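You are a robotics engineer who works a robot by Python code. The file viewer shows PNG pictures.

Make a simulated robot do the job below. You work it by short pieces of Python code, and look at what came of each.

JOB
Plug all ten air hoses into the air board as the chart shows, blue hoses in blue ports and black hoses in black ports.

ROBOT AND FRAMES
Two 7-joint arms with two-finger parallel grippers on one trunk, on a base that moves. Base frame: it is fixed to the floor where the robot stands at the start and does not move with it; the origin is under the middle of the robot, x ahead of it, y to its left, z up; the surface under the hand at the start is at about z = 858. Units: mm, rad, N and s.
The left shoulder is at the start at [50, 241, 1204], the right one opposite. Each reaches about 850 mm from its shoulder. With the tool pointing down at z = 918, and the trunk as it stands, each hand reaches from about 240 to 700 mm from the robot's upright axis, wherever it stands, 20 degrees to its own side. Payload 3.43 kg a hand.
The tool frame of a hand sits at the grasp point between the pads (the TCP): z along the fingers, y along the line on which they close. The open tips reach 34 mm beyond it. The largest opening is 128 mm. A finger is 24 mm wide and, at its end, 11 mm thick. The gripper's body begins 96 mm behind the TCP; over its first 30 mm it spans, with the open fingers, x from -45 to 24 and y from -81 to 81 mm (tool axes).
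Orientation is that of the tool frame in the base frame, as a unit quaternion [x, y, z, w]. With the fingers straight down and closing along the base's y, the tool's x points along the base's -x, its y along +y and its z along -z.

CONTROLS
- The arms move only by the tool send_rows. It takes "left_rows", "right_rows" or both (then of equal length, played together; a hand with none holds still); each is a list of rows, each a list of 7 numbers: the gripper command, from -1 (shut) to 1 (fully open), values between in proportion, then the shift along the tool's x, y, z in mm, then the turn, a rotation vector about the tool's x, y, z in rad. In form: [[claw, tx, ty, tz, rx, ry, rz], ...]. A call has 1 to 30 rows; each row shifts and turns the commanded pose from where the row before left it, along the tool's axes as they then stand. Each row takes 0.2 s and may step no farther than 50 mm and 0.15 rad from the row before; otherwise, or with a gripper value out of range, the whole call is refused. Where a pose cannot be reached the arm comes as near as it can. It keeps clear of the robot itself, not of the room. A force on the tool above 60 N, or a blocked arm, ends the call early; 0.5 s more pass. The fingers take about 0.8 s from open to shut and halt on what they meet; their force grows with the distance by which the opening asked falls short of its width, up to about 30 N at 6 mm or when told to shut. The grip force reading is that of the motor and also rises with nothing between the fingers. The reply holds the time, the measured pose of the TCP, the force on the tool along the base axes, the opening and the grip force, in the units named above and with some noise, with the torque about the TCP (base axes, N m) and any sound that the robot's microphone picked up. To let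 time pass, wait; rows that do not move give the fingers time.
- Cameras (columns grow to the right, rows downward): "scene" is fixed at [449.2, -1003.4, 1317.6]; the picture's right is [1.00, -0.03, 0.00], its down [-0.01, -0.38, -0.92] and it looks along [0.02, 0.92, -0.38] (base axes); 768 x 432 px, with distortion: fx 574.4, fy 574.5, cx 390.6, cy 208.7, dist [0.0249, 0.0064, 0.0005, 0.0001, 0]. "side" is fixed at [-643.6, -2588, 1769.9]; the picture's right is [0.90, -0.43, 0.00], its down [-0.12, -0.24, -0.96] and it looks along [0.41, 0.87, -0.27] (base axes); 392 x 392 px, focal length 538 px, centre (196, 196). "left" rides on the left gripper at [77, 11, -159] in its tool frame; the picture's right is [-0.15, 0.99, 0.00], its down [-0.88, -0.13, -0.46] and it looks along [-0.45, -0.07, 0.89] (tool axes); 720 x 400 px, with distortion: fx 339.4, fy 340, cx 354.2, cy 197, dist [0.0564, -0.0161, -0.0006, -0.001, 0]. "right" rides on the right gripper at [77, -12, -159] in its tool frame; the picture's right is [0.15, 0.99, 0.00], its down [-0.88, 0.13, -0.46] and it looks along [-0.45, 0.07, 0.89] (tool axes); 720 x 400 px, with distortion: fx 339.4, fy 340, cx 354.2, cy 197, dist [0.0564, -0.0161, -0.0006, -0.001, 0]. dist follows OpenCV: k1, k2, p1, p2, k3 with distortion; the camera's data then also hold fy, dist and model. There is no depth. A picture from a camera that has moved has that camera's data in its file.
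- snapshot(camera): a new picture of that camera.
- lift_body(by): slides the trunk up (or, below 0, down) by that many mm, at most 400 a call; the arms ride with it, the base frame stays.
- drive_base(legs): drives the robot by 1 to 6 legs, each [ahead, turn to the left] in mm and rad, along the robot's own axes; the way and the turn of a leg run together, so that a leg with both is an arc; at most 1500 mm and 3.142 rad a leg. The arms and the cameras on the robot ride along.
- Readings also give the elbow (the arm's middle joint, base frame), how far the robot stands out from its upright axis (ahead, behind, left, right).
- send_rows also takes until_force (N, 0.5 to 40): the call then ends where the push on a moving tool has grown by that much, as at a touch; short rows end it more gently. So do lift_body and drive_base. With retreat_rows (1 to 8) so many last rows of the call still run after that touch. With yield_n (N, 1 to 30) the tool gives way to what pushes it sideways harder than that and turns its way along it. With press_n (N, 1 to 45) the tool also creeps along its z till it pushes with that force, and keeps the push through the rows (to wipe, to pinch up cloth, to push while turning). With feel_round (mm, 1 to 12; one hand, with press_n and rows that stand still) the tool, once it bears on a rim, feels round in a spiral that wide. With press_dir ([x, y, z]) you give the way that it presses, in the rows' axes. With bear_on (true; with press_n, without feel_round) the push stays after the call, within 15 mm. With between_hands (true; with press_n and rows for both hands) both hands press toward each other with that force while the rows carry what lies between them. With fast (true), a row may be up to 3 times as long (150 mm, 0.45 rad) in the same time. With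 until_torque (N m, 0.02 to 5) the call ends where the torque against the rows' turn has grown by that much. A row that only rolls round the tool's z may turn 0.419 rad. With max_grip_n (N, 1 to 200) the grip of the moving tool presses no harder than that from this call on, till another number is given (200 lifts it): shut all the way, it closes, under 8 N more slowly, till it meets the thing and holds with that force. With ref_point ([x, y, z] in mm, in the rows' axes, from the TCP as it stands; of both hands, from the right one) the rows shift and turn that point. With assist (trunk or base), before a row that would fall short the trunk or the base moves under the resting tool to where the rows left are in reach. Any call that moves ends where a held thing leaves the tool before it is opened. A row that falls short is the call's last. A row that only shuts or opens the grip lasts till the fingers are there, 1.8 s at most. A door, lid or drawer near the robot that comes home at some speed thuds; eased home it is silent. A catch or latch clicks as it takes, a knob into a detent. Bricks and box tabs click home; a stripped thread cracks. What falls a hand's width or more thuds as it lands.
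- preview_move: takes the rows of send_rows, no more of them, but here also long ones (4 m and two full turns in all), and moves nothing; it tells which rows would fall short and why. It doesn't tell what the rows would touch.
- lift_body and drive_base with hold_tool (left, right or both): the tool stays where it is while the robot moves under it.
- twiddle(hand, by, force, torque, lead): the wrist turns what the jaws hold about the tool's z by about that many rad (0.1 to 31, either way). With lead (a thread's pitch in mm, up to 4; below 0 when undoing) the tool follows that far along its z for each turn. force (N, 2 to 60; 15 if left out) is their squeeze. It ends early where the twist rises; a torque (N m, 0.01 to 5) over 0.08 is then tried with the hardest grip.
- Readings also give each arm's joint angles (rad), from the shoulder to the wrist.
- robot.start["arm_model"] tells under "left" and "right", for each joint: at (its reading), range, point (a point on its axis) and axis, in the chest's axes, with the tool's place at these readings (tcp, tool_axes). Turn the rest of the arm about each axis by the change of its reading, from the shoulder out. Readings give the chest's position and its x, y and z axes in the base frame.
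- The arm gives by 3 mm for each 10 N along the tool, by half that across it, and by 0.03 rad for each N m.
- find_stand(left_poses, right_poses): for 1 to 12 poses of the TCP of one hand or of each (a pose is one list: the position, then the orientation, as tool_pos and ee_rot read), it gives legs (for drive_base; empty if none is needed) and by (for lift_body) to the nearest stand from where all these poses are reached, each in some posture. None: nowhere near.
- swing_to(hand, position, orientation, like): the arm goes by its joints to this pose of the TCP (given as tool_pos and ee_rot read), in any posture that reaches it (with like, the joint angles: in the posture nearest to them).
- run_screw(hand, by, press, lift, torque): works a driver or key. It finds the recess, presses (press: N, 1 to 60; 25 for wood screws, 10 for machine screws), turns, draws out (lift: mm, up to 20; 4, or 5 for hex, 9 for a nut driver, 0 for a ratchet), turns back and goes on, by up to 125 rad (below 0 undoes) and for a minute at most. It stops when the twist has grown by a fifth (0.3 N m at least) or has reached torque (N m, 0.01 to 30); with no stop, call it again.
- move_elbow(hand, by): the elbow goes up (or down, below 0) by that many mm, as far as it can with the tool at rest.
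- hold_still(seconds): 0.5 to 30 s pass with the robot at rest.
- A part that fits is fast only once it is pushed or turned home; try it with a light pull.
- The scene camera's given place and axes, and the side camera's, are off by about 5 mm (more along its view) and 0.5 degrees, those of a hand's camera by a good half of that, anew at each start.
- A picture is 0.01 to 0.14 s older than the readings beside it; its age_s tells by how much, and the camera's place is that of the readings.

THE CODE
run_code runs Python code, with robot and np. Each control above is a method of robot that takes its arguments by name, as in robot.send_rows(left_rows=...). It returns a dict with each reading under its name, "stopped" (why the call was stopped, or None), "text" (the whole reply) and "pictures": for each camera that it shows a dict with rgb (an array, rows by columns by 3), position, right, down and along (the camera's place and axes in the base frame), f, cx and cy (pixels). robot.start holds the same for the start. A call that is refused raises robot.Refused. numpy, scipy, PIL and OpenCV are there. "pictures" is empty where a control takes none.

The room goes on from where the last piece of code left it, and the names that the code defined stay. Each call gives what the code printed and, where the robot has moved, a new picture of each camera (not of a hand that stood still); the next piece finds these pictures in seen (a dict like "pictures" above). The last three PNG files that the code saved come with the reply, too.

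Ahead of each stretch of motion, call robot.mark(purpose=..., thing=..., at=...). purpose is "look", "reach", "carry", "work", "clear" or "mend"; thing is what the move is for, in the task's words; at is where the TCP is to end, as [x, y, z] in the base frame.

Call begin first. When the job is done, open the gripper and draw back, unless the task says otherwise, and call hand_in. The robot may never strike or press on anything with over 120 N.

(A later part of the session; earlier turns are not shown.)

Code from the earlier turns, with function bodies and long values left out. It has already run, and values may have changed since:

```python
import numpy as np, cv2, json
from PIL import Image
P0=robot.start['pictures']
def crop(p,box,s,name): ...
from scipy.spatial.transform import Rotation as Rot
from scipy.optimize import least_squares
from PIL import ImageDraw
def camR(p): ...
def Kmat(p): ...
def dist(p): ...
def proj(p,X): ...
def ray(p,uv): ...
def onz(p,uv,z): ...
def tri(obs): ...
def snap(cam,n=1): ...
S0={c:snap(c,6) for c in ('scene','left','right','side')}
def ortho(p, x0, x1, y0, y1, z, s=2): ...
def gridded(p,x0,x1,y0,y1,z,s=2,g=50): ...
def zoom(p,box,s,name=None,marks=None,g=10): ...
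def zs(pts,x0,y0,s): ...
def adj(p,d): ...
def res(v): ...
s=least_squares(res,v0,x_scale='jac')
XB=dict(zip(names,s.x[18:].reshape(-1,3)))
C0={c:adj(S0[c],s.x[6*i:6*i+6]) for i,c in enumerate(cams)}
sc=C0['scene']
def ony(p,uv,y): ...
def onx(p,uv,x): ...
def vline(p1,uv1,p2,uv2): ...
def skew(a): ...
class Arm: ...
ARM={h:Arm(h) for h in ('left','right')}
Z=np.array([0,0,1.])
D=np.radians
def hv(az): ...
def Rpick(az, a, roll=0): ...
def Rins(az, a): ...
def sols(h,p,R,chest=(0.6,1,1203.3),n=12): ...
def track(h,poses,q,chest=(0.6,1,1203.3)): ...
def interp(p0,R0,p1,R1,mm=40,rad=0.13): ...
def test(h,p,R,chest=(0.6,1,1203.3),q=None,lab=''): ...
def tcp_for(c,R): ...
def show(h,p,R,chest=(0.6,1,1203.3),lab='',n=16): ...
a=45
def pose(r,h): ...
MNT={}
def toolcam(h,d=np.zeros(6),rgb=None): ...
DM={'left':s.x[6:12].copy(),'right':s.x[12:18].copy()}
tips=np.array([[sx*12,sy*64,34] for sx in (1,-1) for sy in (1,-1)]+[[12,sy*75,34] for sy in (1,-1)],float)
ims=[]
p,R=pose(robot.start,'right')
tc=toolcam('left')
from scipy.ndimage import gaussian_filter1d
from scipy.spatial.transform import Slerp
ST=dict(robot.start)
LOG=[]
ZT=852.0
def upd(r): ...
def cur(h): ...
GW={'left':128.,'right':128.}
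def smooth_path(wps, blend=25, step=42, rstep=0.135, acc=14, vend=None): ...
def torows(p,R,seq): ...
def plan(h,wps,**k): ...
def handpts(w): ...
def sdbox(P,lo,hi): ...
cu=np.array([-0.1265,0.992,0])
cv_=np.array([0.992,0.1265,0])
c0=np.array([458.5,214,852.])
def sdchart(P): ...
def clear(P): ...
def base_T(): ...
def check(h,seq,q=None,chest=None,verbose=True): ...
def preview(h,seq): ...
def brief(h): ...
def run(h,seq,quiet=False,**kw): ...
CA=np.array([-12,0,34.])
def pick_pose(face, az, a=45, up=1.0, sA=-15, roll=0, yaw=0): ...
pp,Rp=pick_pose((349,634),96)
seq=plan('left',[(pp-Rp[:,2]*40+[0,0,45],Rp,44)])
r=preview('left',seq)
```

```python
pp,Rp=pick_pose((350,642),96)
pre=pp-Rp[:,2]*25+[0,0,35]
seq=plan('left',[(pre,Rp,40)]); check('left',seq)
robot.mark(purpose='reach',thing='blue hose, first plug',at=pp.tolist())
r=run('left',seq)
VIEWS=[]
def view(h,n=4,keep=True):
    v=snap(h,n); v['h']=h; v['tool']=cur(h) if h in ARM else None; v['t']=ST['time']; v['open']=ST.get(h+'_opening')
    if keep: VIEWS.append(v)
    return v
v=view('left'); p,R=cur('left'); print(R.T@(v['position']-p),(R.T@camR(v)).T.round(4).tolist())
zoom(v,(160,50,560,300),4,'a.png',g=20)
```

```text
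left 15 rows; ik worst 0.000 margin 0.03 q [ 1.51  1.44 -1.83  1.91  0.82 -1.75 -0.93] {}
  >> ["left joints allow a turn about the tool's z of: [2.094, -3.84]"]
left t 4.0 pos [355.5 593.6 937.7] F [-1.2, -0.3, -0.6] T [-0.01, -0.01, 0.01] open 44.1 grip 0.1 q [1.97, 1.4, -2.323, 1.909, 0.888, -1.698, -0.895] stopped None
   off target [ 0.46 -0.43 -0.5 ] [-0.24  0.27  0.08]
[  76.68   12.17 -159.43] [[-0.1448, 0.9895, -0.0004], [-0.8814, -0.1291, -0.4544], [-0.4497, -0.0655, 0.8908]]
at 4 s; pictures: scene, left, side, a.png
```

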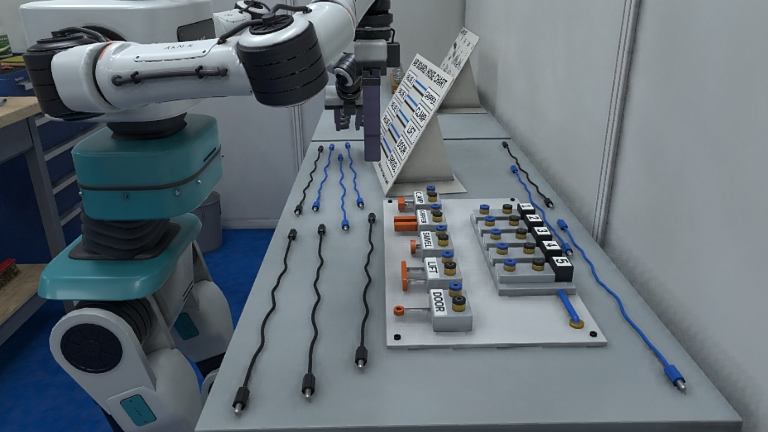

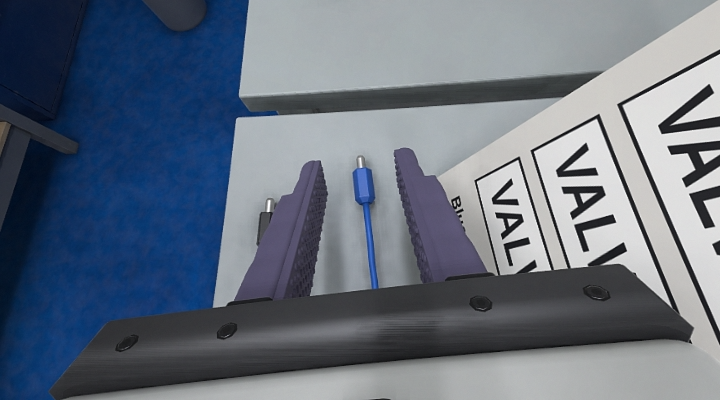

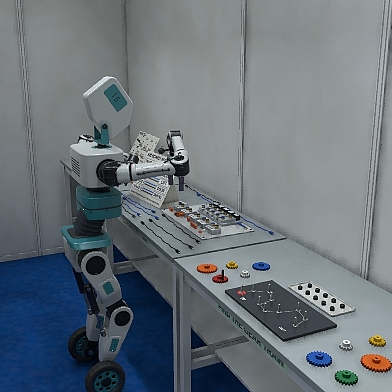

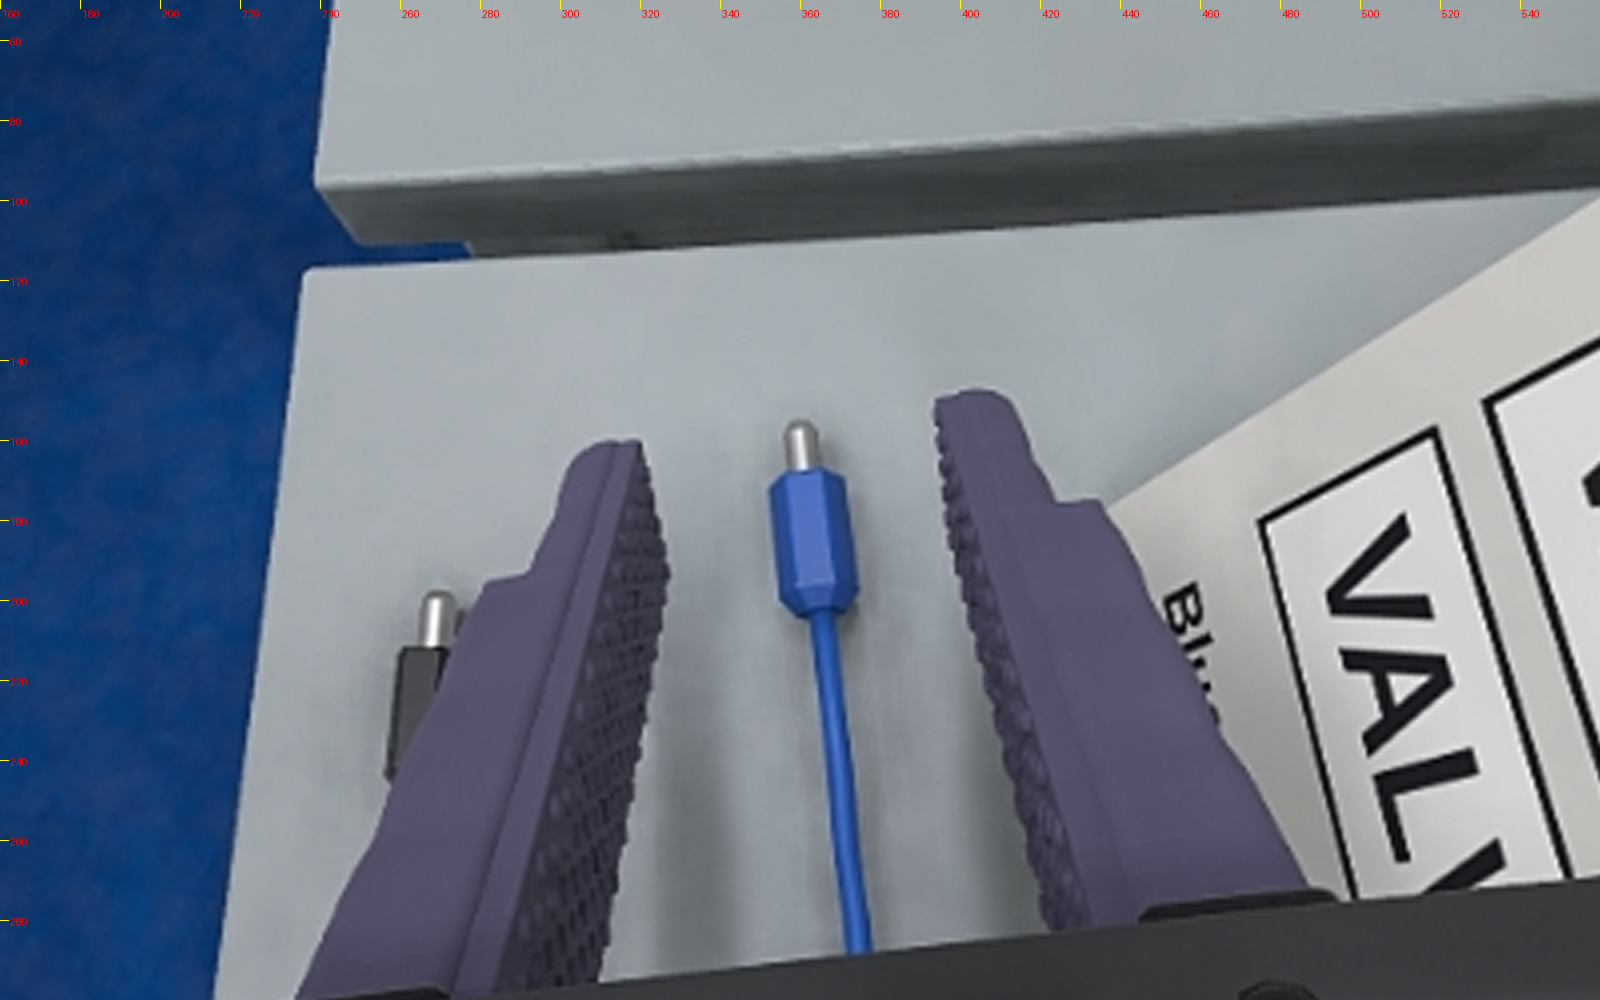

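```python
print(LOG[-1]['text'])
from scipy.spatial import ConvexHull
PL=dict(r=8.0,L=24.,Lt=5.,rt=4.0,Ls=13.,rs=3.0,rh=2.0)
def plug_pts(F,d,n,roll=0,pl=None):
    pl=pl or PL; b=np.cross(d,n)
    ring=lambda r,s_,N,ph:np.array([F+d*s_+r*(np.cos(t+ph)*b+np.sin(t+ph)*n) for t in np.arange(N)*2*np.pi/N])
    body=np.r_[ring(pl['r'],0,6,roll),ring(pl['r'],-pl['L'],6,roll),ring(pl['rt'],-pl['L']-pl['Lt'],6,roll)]
    stem=np.r_[ring(pl['rs'],0,12,0),ring(pl['rs'],pl['Ls']-3,12,0),ring(pl['rs']*.87,pl['Ls']-1.5,12,0),ring(pl['rs']*.5,pl['Ls']-.4,12,0),[F+d*pl['Ls']]]
    tube=np.r_[ring(pl['rh'],-pl['L']-pl['Lt'],10,0),ring(pl['rh'],-pl['L']-pl['Lt']-25,10,0)]
    return body,stem,tube
def hull_sd(uv,G):
    e=ConvexHull(uv).equations; return (G@e[:,:2].T+e[:,2]).max(1)
def plugness(rgb,col):
    a=rgb.astype(float)
    if col=='b': return a[...,2]-0.5*(a[...,0]+a[...,1])
    return -a.mean(-1)
def draw_plug(cam,F,d,n,roll=0,s=8,m=25,pl=None):
    parts=plug_pts(F,d,n,roll,pl); uv=proj(cam,np.r_[parts[0],parts[1]]); c=uv.mean(0); hw=np.abs(uv-c).max()+m
    box=(int(c[0]-hw),int(c[1]-hw),int(c[0]+hw),int(c[1]+hw)); s=700/(box[2]-box[0])
    im=zoom(cam,box,s); dr=ImageDraw.Draw(im)
    for P in parts:
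        u=proj(cam,P); u=u[ConvexHull(u).vertices]; u=(u-box[:2])*s; dr.line([tuple(x) for x in u]+[tuple(u[0])],fill=(255,60,0))
    return im
def fit_table_plug(cam,xy,az,col,z=None,free_shape=False,search=True,mask=None):
    z=ZT+7 if z is None else z
    I=plugness(cam['rgb'],col)
    def model(v,G,pl=None):
        b,st,tb=plug_pts(np.array([v[0],v[1],z]),hv(v[2]),Z,0,pl)
        sdb=np.minimum(hull_sd(proj(cam,b),G),hull_sd(proj(cam,tb),G)); return 1/(1+np.exp(np.clip(sdb/0.42,-30,30))),sdb,hull_sd(proj(cam,st),G)
    v=np.array([xy[0],xy[1],az],float)
    def roi(v,m):
        b,st,tb=plug_pts(np.array([v[0],v[1],z]),hv(v[2]),Z); uv=proj(cam,b); lo=np.maximum(uv.min(0)-m-8,0).astype(int); hi=np.minimum(uv.max(0)+m+8,[cam['rgb'].shape[1]-1,cam['rgb'].shape[0]-1]).astype(int)
        G=np.array(np.meshgrid(np.arange(lo[0],hi[0]),np.arange(lo[1],hi[1]))).reshape(2,-1).T
        G=G[hull_sd(uv,G)<m]; return G
    if search:
        best=None; d=hv(az); l=np.cross(Z,d)
        for da in np.arange(-8,8.1,2):
            for dl in np.arange(-8,8.1,2):
                w=np.r_[v[:2]+d[:2]*da+l[:2]*dl,az]; G=roi(w,4); m=model(w,G)[0]; c=np.corrcoef(m,I[G[:,1],G[:,0]])[0,1]
                if best is None or c>best[0]: best=(c,w)
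        v=best[1]
    keys=['r','L','Lt','rt','rh'] if free_shape else []
    x=np.r_[v,[PL[k] for k in keys]]
    for it in range(2):
        G=roi(x[:3],4); val=I[G[:,1],G[:,0]]; m,sdb,sds=model(x[:3],G)
        fg=np.percentile(val[sdb<-1],15); bg=np.median(val[sdb>2]); y=np.clip((val-bg)/(fg-bg),0,1)
        wt=np.ones(len(G)) if col=='b' else ((sds>1)|(sdb<-1.5)).astype(float)
        f=lambda x:(model(x[:3],G,{**PL,**dict(zip(keys,x[3:]))})[0]-y)*wt
        o=least_squares(f,x,diff_step=None,x_scale=1,loss='soft_l1',f_scale=0.3); x=o.x
    return x,np.sqrt(np.mean(o.fun**2))
def hcam(v): return adj(v,DM[v['h']])
c1=hcam(v)
x,e=fit_table_plug(c1,(350,642),96,'b',free_shape=True); print(x,e)
draw_plug(c1,np.r_[x[:2],ZT+7],hv(x[2]),Z,pl={**PL,**dict(zip(['r','L','Lt','rt','rh'],x[3:]))}).save('a.png')
tp=np.array([[sx*12,sy*22,34] for sx in (1,-1) for sy in (1,-1)],float)
zoom(v,(295,135,425,205),12,'b.png',marks=proj(toolcam('left',DM['left']),tp))
```

```text
time: 4.0
left_tool_pos: [355.5, 593.6, 937.7]
left_ee_rot: [0.619, 0.687, 0.253, -0.285]
left_force: [-1.2, -0.3, -0.6]
left_ft_torque: [-0.01, -0.01, 0.01]
left_opening: 44.1
left_grip_force: 0.1
left_joint angles: [1.97, 1.4, -2.323, 1.909, 0.888, -1.698, -0.895]
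left_elbow: [119.0, 544.7, 1213.0]
right_tool_pos: [433.4, -77.5, 1086.7]
right_ee_rot: [0.0, 1.0, 0.0, 0.0]
right_force: [-0.4, 0.2, -0.2]
right_ft_torque: [0.02, -0.01, -0.02]
right_opening: 128.0
right_grip_force: 0.0
right_joint angles: [1.669, 0.414, -1.299, 1.688, -1.44, 1.868, -1.836]
right_elbow: [341.6, -348.9, 1228.1]
left joints allow a turn about the tool's z of: [2.094, -3.84]
trunk travel left (down, up): [-375.0, 26.0]
robot x, y, heading: [0.3, -2.3, 0.0]
stands out: [479.0, 280.0, 629.0, 412.0]
chest position: [0.6, -0.2, 1198.3]
chest axes: [[1.0, 0.0, 0.0], [0.0, 1.0, 0.0], [0.0, 0.0, 1.0]]
[348.66 638.97  96.43   7.78  23.69   3.3    5.3    2.74] 0.04311796783891827
at 4 s; pictures: a.png, b.png
```

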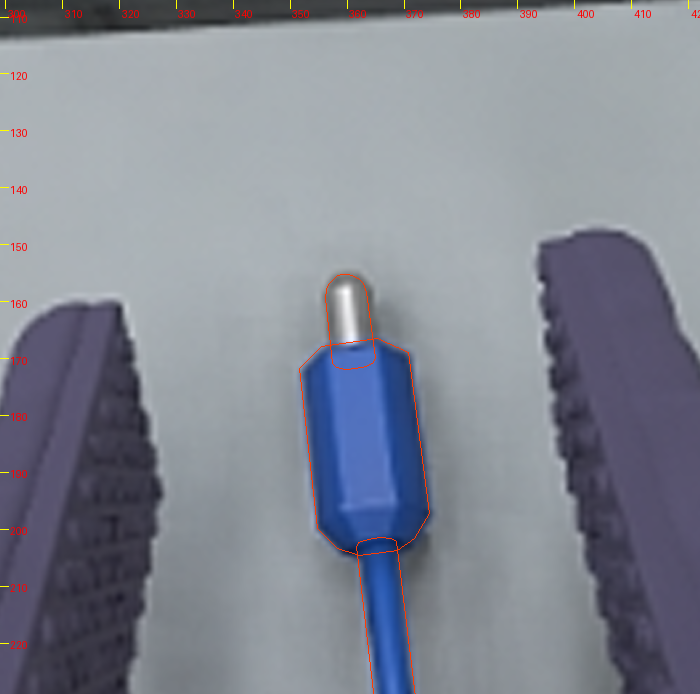

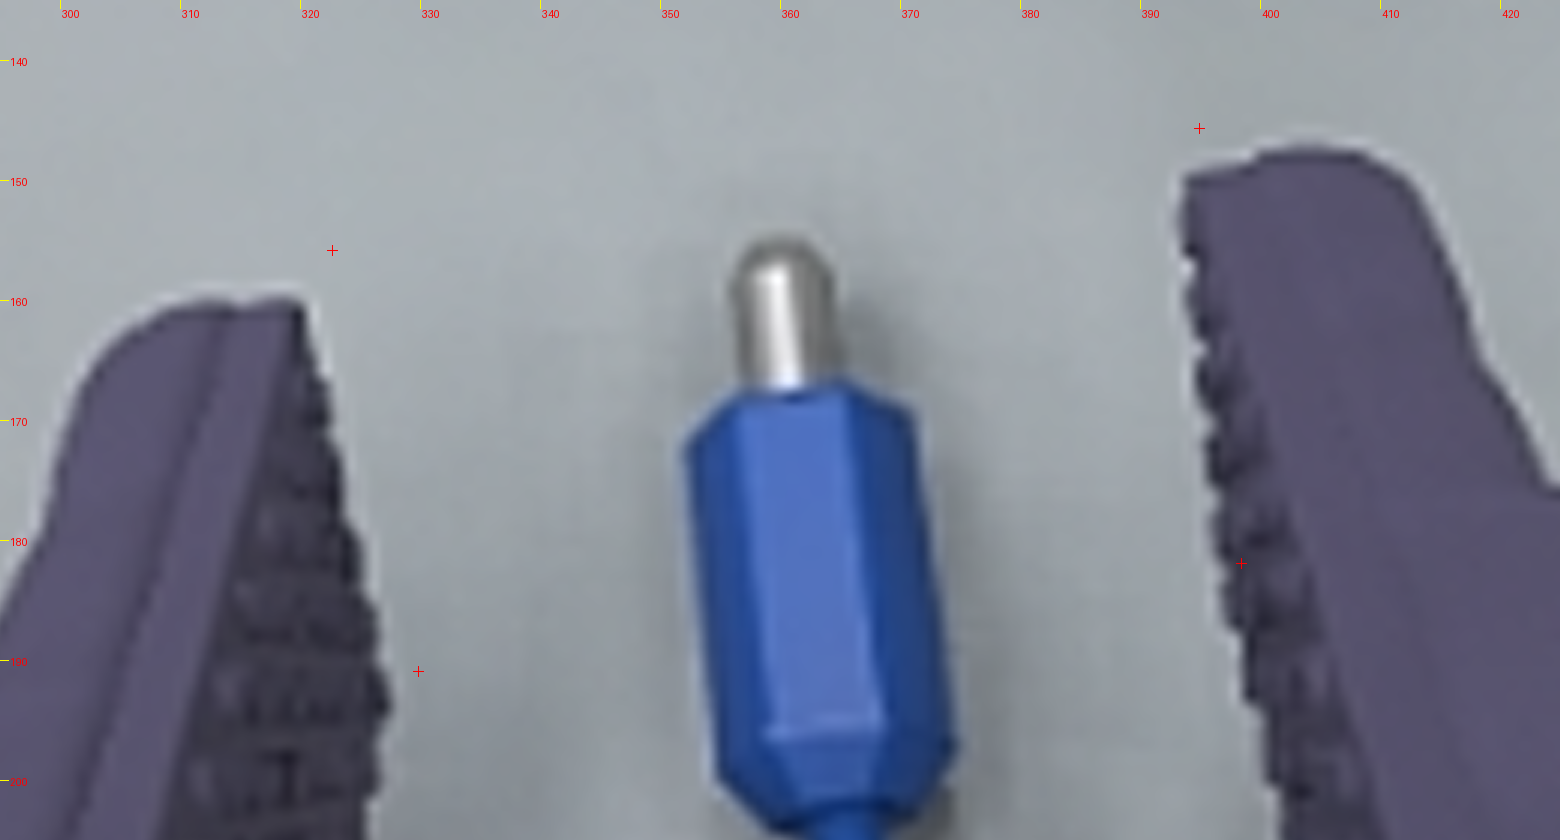

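```python
PL.update(r=7.6,L=23.5,Lt=4,rt=4.6,rh=2.6)
ZT=856.
x,e=fit_table_plug(c1,(349,638),96,'b'); print(x,e)
pp,Rp=pick_pose(x[:2],x[2],up=0)
seq=plan('left',[(pp+[0,0,14],Rp,32)]); r=run('left',seq)
seq=[(pp+[0,0,z],Rp,32) for z in np.arange(11,-9,-2.5)]
r=run('left',seq,until_force=3)
p,R=cur('left'); print('corner A',p+R@CA)
v=view('left'); zoom(v,(260,100,460,250),7,'a.png',g=20)
```

```text
[349.03 637.47  96.4 ] 0.05442898961564973
  >> ["left joints allow a turn about the tool's z of: [2.094, -3.84]"]
left t 5.5 pos [352.2 607.9 903.1] F [-0.3, -1.2, -0.2] T [0.01, -0.04, -0.01] open 36.7 grip 0.1 q [1.881, 1.398, -2.323, 1.859, 0.852, -1.609, -0.867] stopped None
   off target [-0.23  0.8   0.57] [-0.04 -0.11 -0.21]
  >> ["left joints allow a turn about the tool's z of: [2.094, -3.84]", "stopped in row 8 (left hand): the force on the tool changed by as much as was asked; the commanded pose now lies on the row's line, as far along as the tool got"]
left t 7.9 pos [350.5 606.7 882.5] F [-0.5, 0.4, 1.0] T [-0.01, 0.04, -0.02] open 32.6 grip 0.5 q [1.798, 1.382, -2.269, 1.841, 0.846, -1.595, -0.841] stopped stopped in row 8 (left hand): the force on the tool changed by as much as was asked; the commanded pose now lies on the row's line, as far along as the tool got
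   off target [-1.93 -0.4   0.47] [-0.04  0.01  0.36]
corner A [348.67 622.12 849.96]
at 8 s; pictures: scene, left, side, a.png
```

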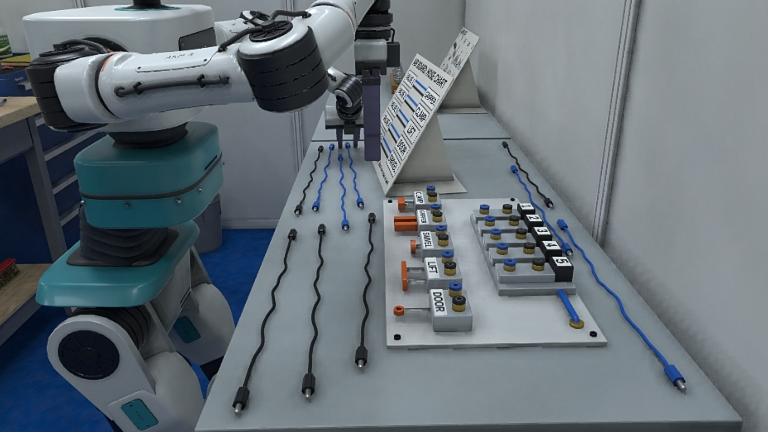

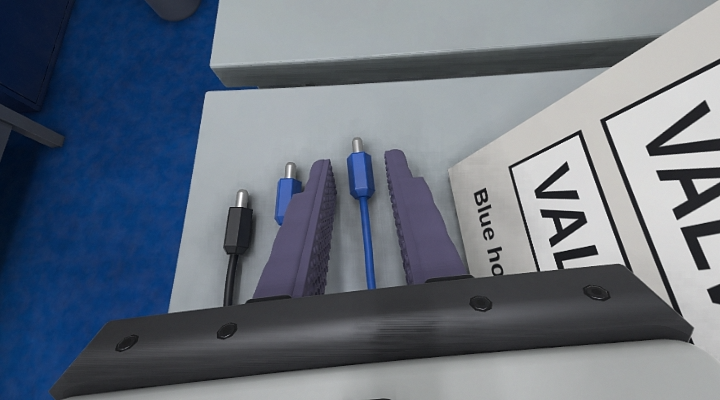

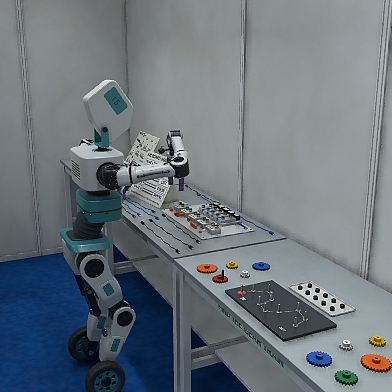

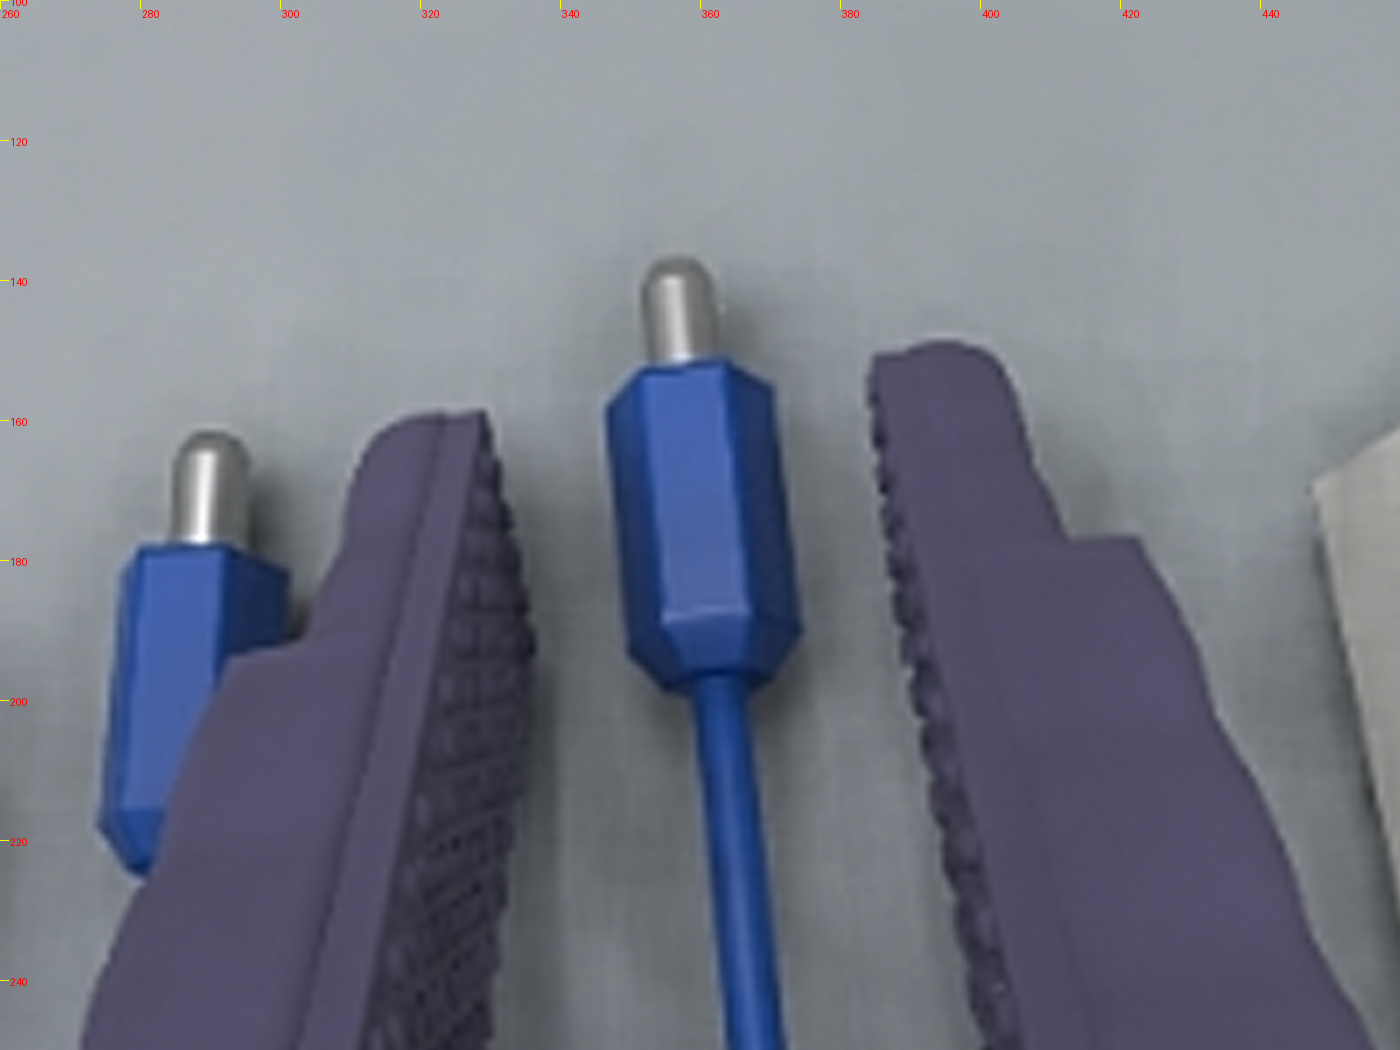

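```python
ZT=851.
c2=hcam(v); x,e=fit_table_plug(c2,(349,638),96,'b'); print(x,e)
x1,e=fit_table_plug(c1,(349,638),96,'b'); print(x1,e)
p,R=cur('left'); print(R.T@(v['position']-p), ST['chest position'],ST['robot x, y, heading'])
tcm=toolcam('left',DM['left'],v['rgb'])
def to_tool(v,X):  # world point measured through the picture's camera -> tool frame through the mean mount
    c=hcam(v); t=toolcam(v['h'],DM[v['h']]); return t['position']+camR(t)@(camR(c).T@(np.array(X)-c['position']))
Fw=np.r_[x[:2],ZT+6.5]; Ft=to_tool(v,Fw); print('face in tool',Ft,'axis',to_tool(v,Fw+hv(x[2]))-Ft, 'by readings',R.T@(Fw-p))
r=run('left',[(p+[0.7,0,1.0],R,0),(p+[0.7,0,1.0],R,0)])
r=upd(robot.send_rows(left_rows=[[-1,0,0,0,0,0,0]])); brief('left')
v=view('left'); zoom(v,(260,100,460,250),7,'a.png',g=20)
```

```text
[347.93 640.59  96.5 ] 0.0701669504510936
[348.56 639.36  96.4 ] 0.056409248882362
[  77.02   13.74 -159.24] [-0.7, 0.2, 1182.9] [0.3, -2.3, 0.0]
face in tool [ 5.3  -1.28 43.24] axis [0.71 0.   0.71] by readings [ 6.37  1.44 41.69]
  >> ["left joints allow a turn about the tool's z of: [2.094, -3.84]"]
left t 8.6 pos [353.8 605.5 884.3] F [0.0, 0.1, -0.1] T [-0.01, -0.03, -0.02] open 14.6 grip 30.1 q [1.799, 1.381, -2.267, 1.84, 0.848, -1.597, -0.843] stopped None
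   off target [ 2.6 -1.2  0.8] [0. 0. 0.]
left t 8.9 pos [353.9 605.5 884.4] F [0.2, 0.0, -0.4] T [0.0, 0.0, -0.01] open 14.6 grip 30.1 q [1.799, 1.381, -2.267, 1.84, 0.848, -1.597, -0.843] stopped None
at 9 s; pictures: scene, left, side, a.png
```

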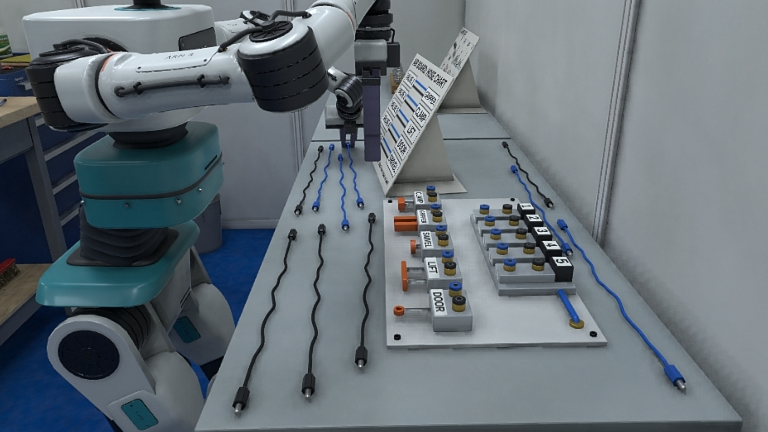

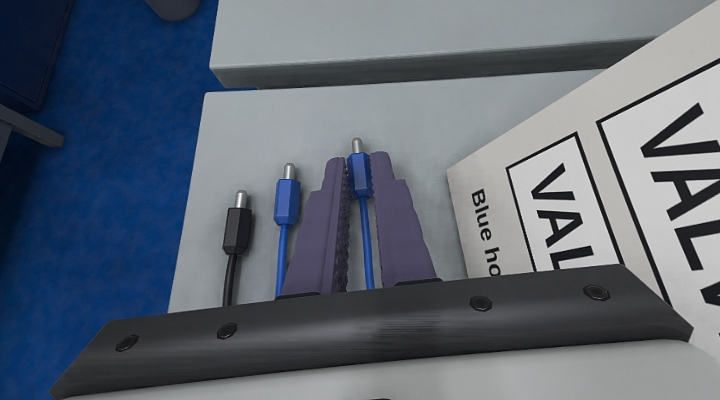

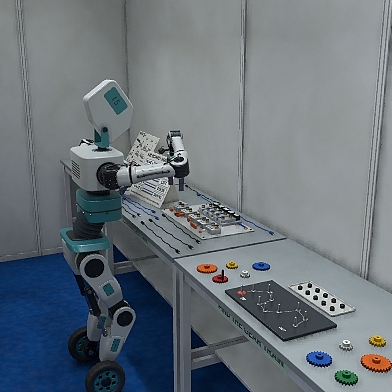

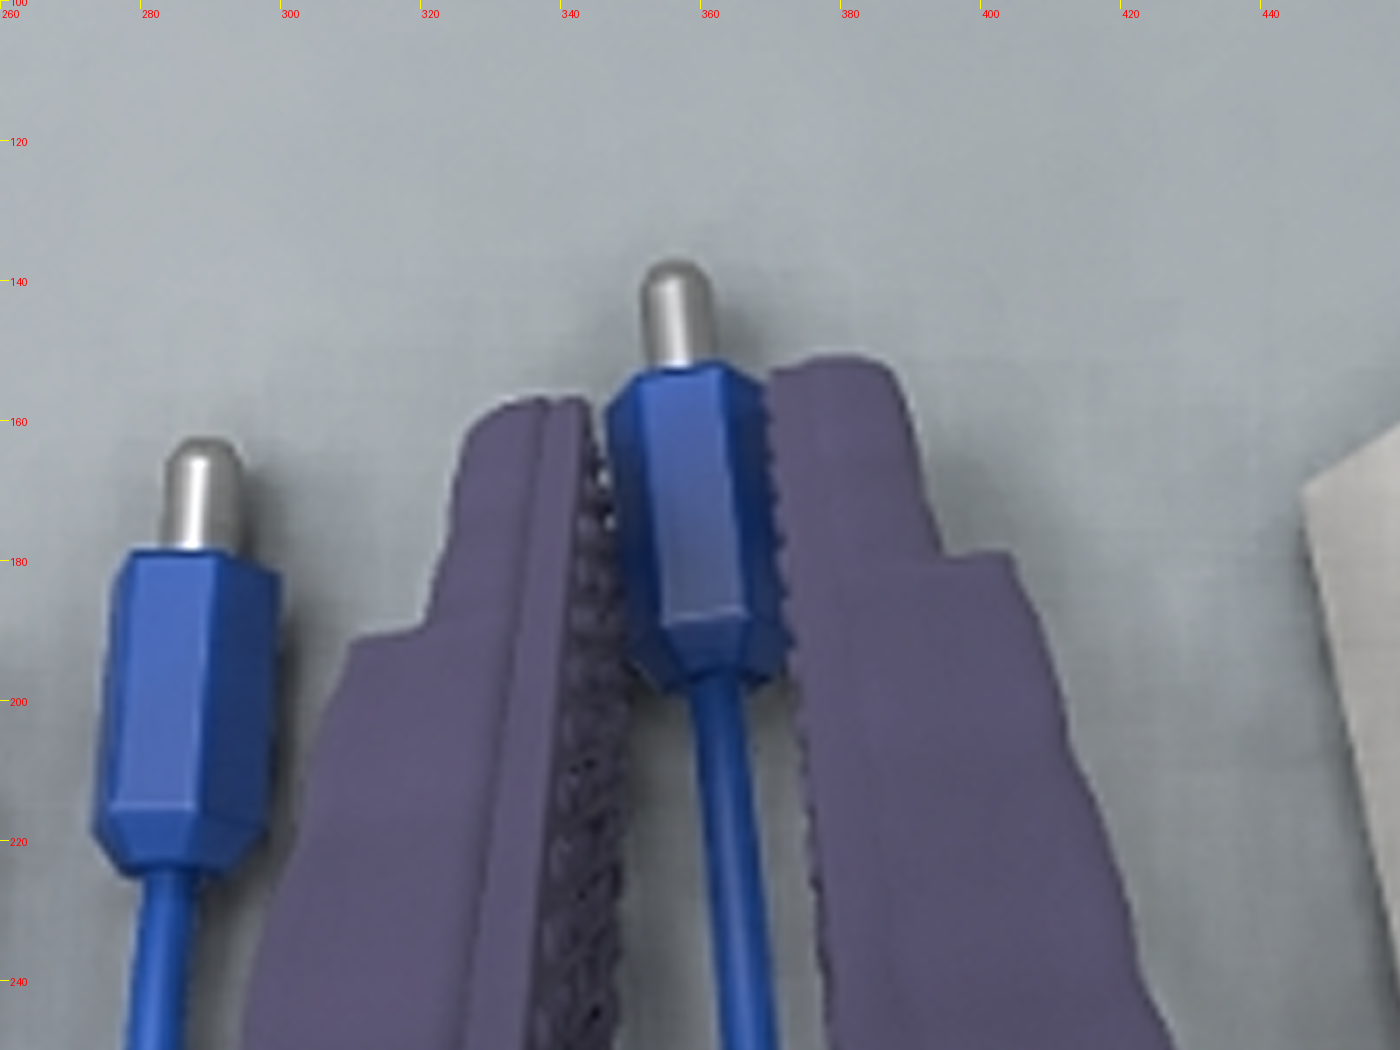

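```python
vg=v
Ft=np.array([5.9,0,43.6]); dt=np.array([.7071,0,.7071])
def at(face,R,Ft_=None): return np.array(face,float)-R@(Ft if Ft_ is None else Ft_)
p,R=cur('left')
R1=Rpick(100,10); R2=Rins(125,45)
seq=plan('left',[(p+[0,-12,45],R,0),(at((365,560,950),R1),R1,0),(at((400,400,960),R2),R2,0)],blend=50)
check('left',seq); preview('left',seq)
Rg=Rins(165,45)
robot.mark(purpose='carry',thing='blue hose, first plug to CLAMP blue port',at=at(XB['CLb'],Rg).tolist())
r=run('left',seq)
v=view('left'); vs=snap('scene',4); vr=view('right'); zoom(vs,(270,40,470,250),6,'a.png',g=20)
```

```text
left 16 rows; ik worst 0.000 margin 0.25 q [ 1.47  1.83 -1.56  1.85  2.28 -1.07 -1.15] {'fing-table': (9, 0), 'body-chart': (39, 0)}
every row is in reach
  >> ["left joints allow a turn about the tool's z of: [1.92, -4.189]"]
left t 12.6 pos [384.  422.  994.3] F [-0.2, 0.2, 0.3] T [0.01, 0.04, -0.02] open 14.6 grip 30.2 q [2.019, 1.866, -1.998, 1.852, 2.124, -1.18, -1.077] stopped None
   off target [-0.71  0.16 -0.7 ] [-0.1  -0.04 -0.19]
at 13 s; pictures: scene, left, side, a.png
```

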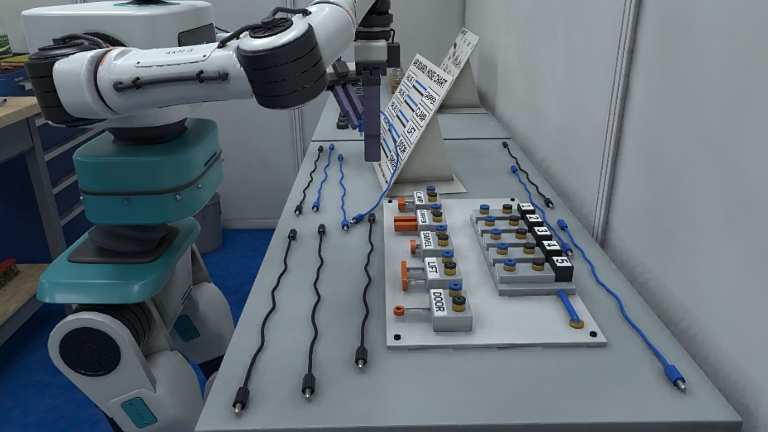

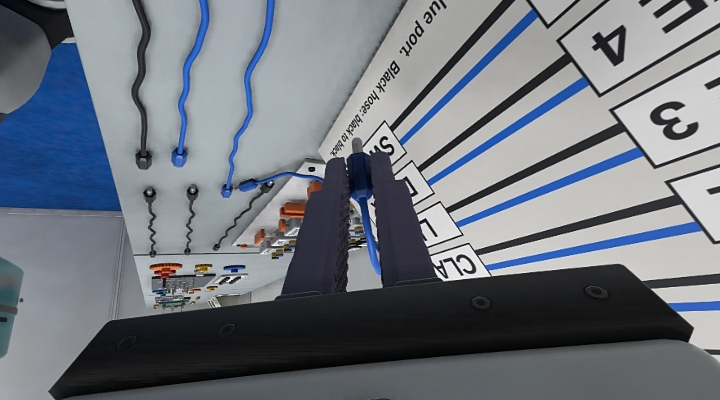

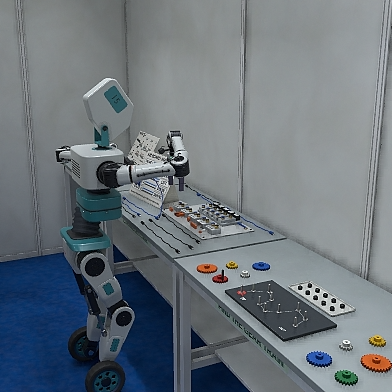

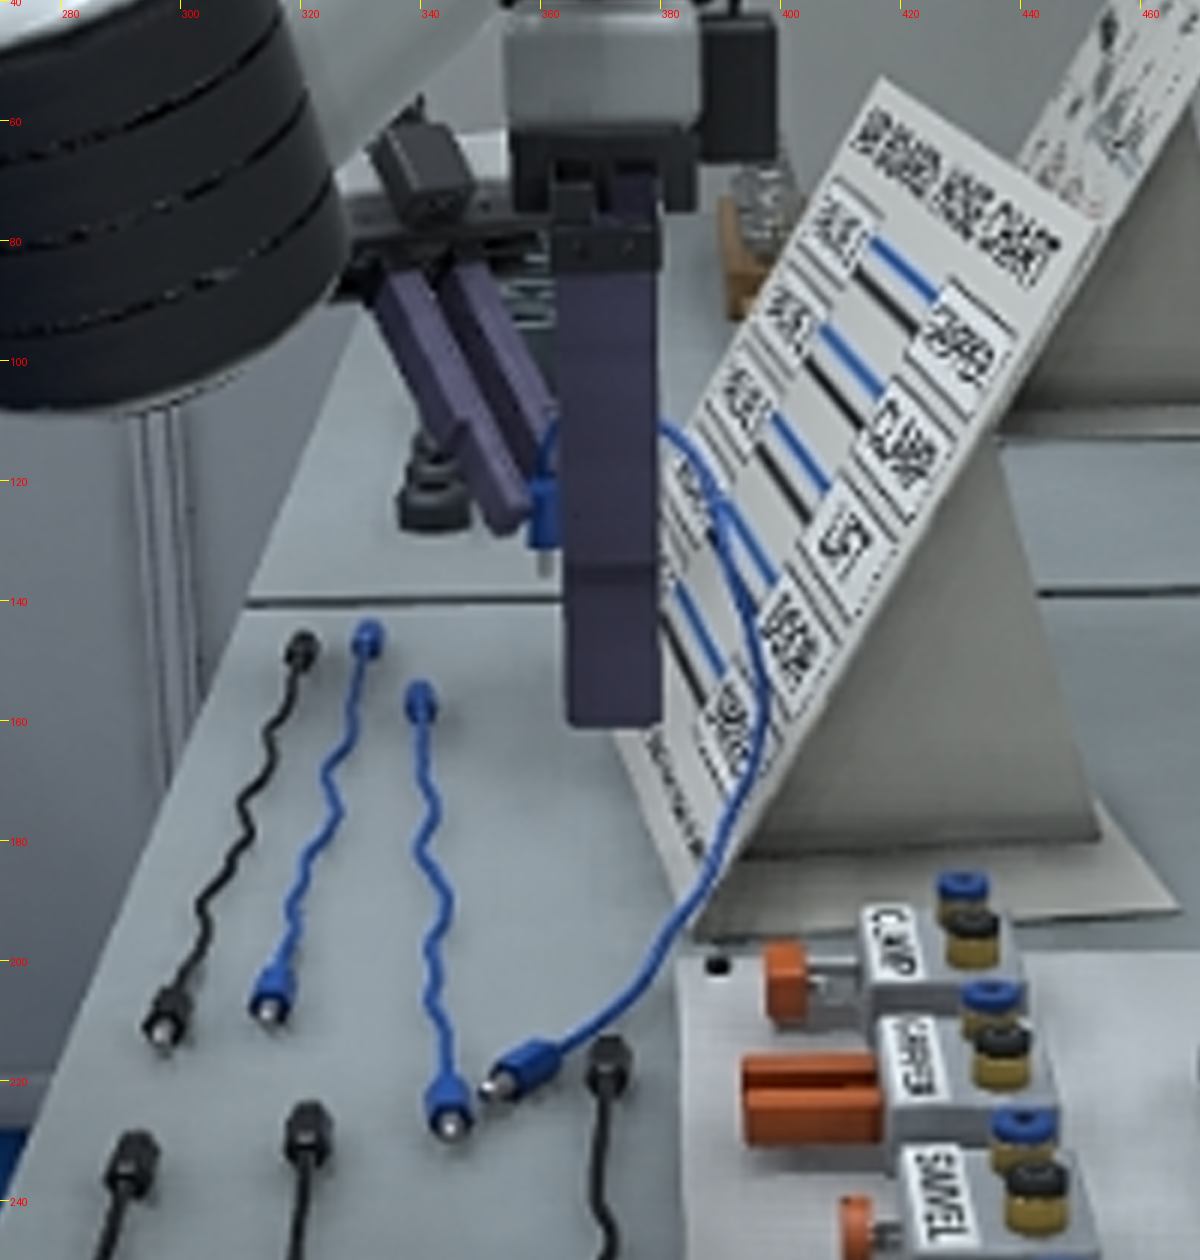

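```python
zoom(vr,(400,0,720,260),5,'a.png',g=20)
zoom(v,(200,110,440,300),6,'b.png',g=20)
vsd=snap('side',4); zoom(vsd,(110,130,220,240),10,'c.png',g=20)
```

```text
at 13 s; pictures: a.png, b.png, c.png
```

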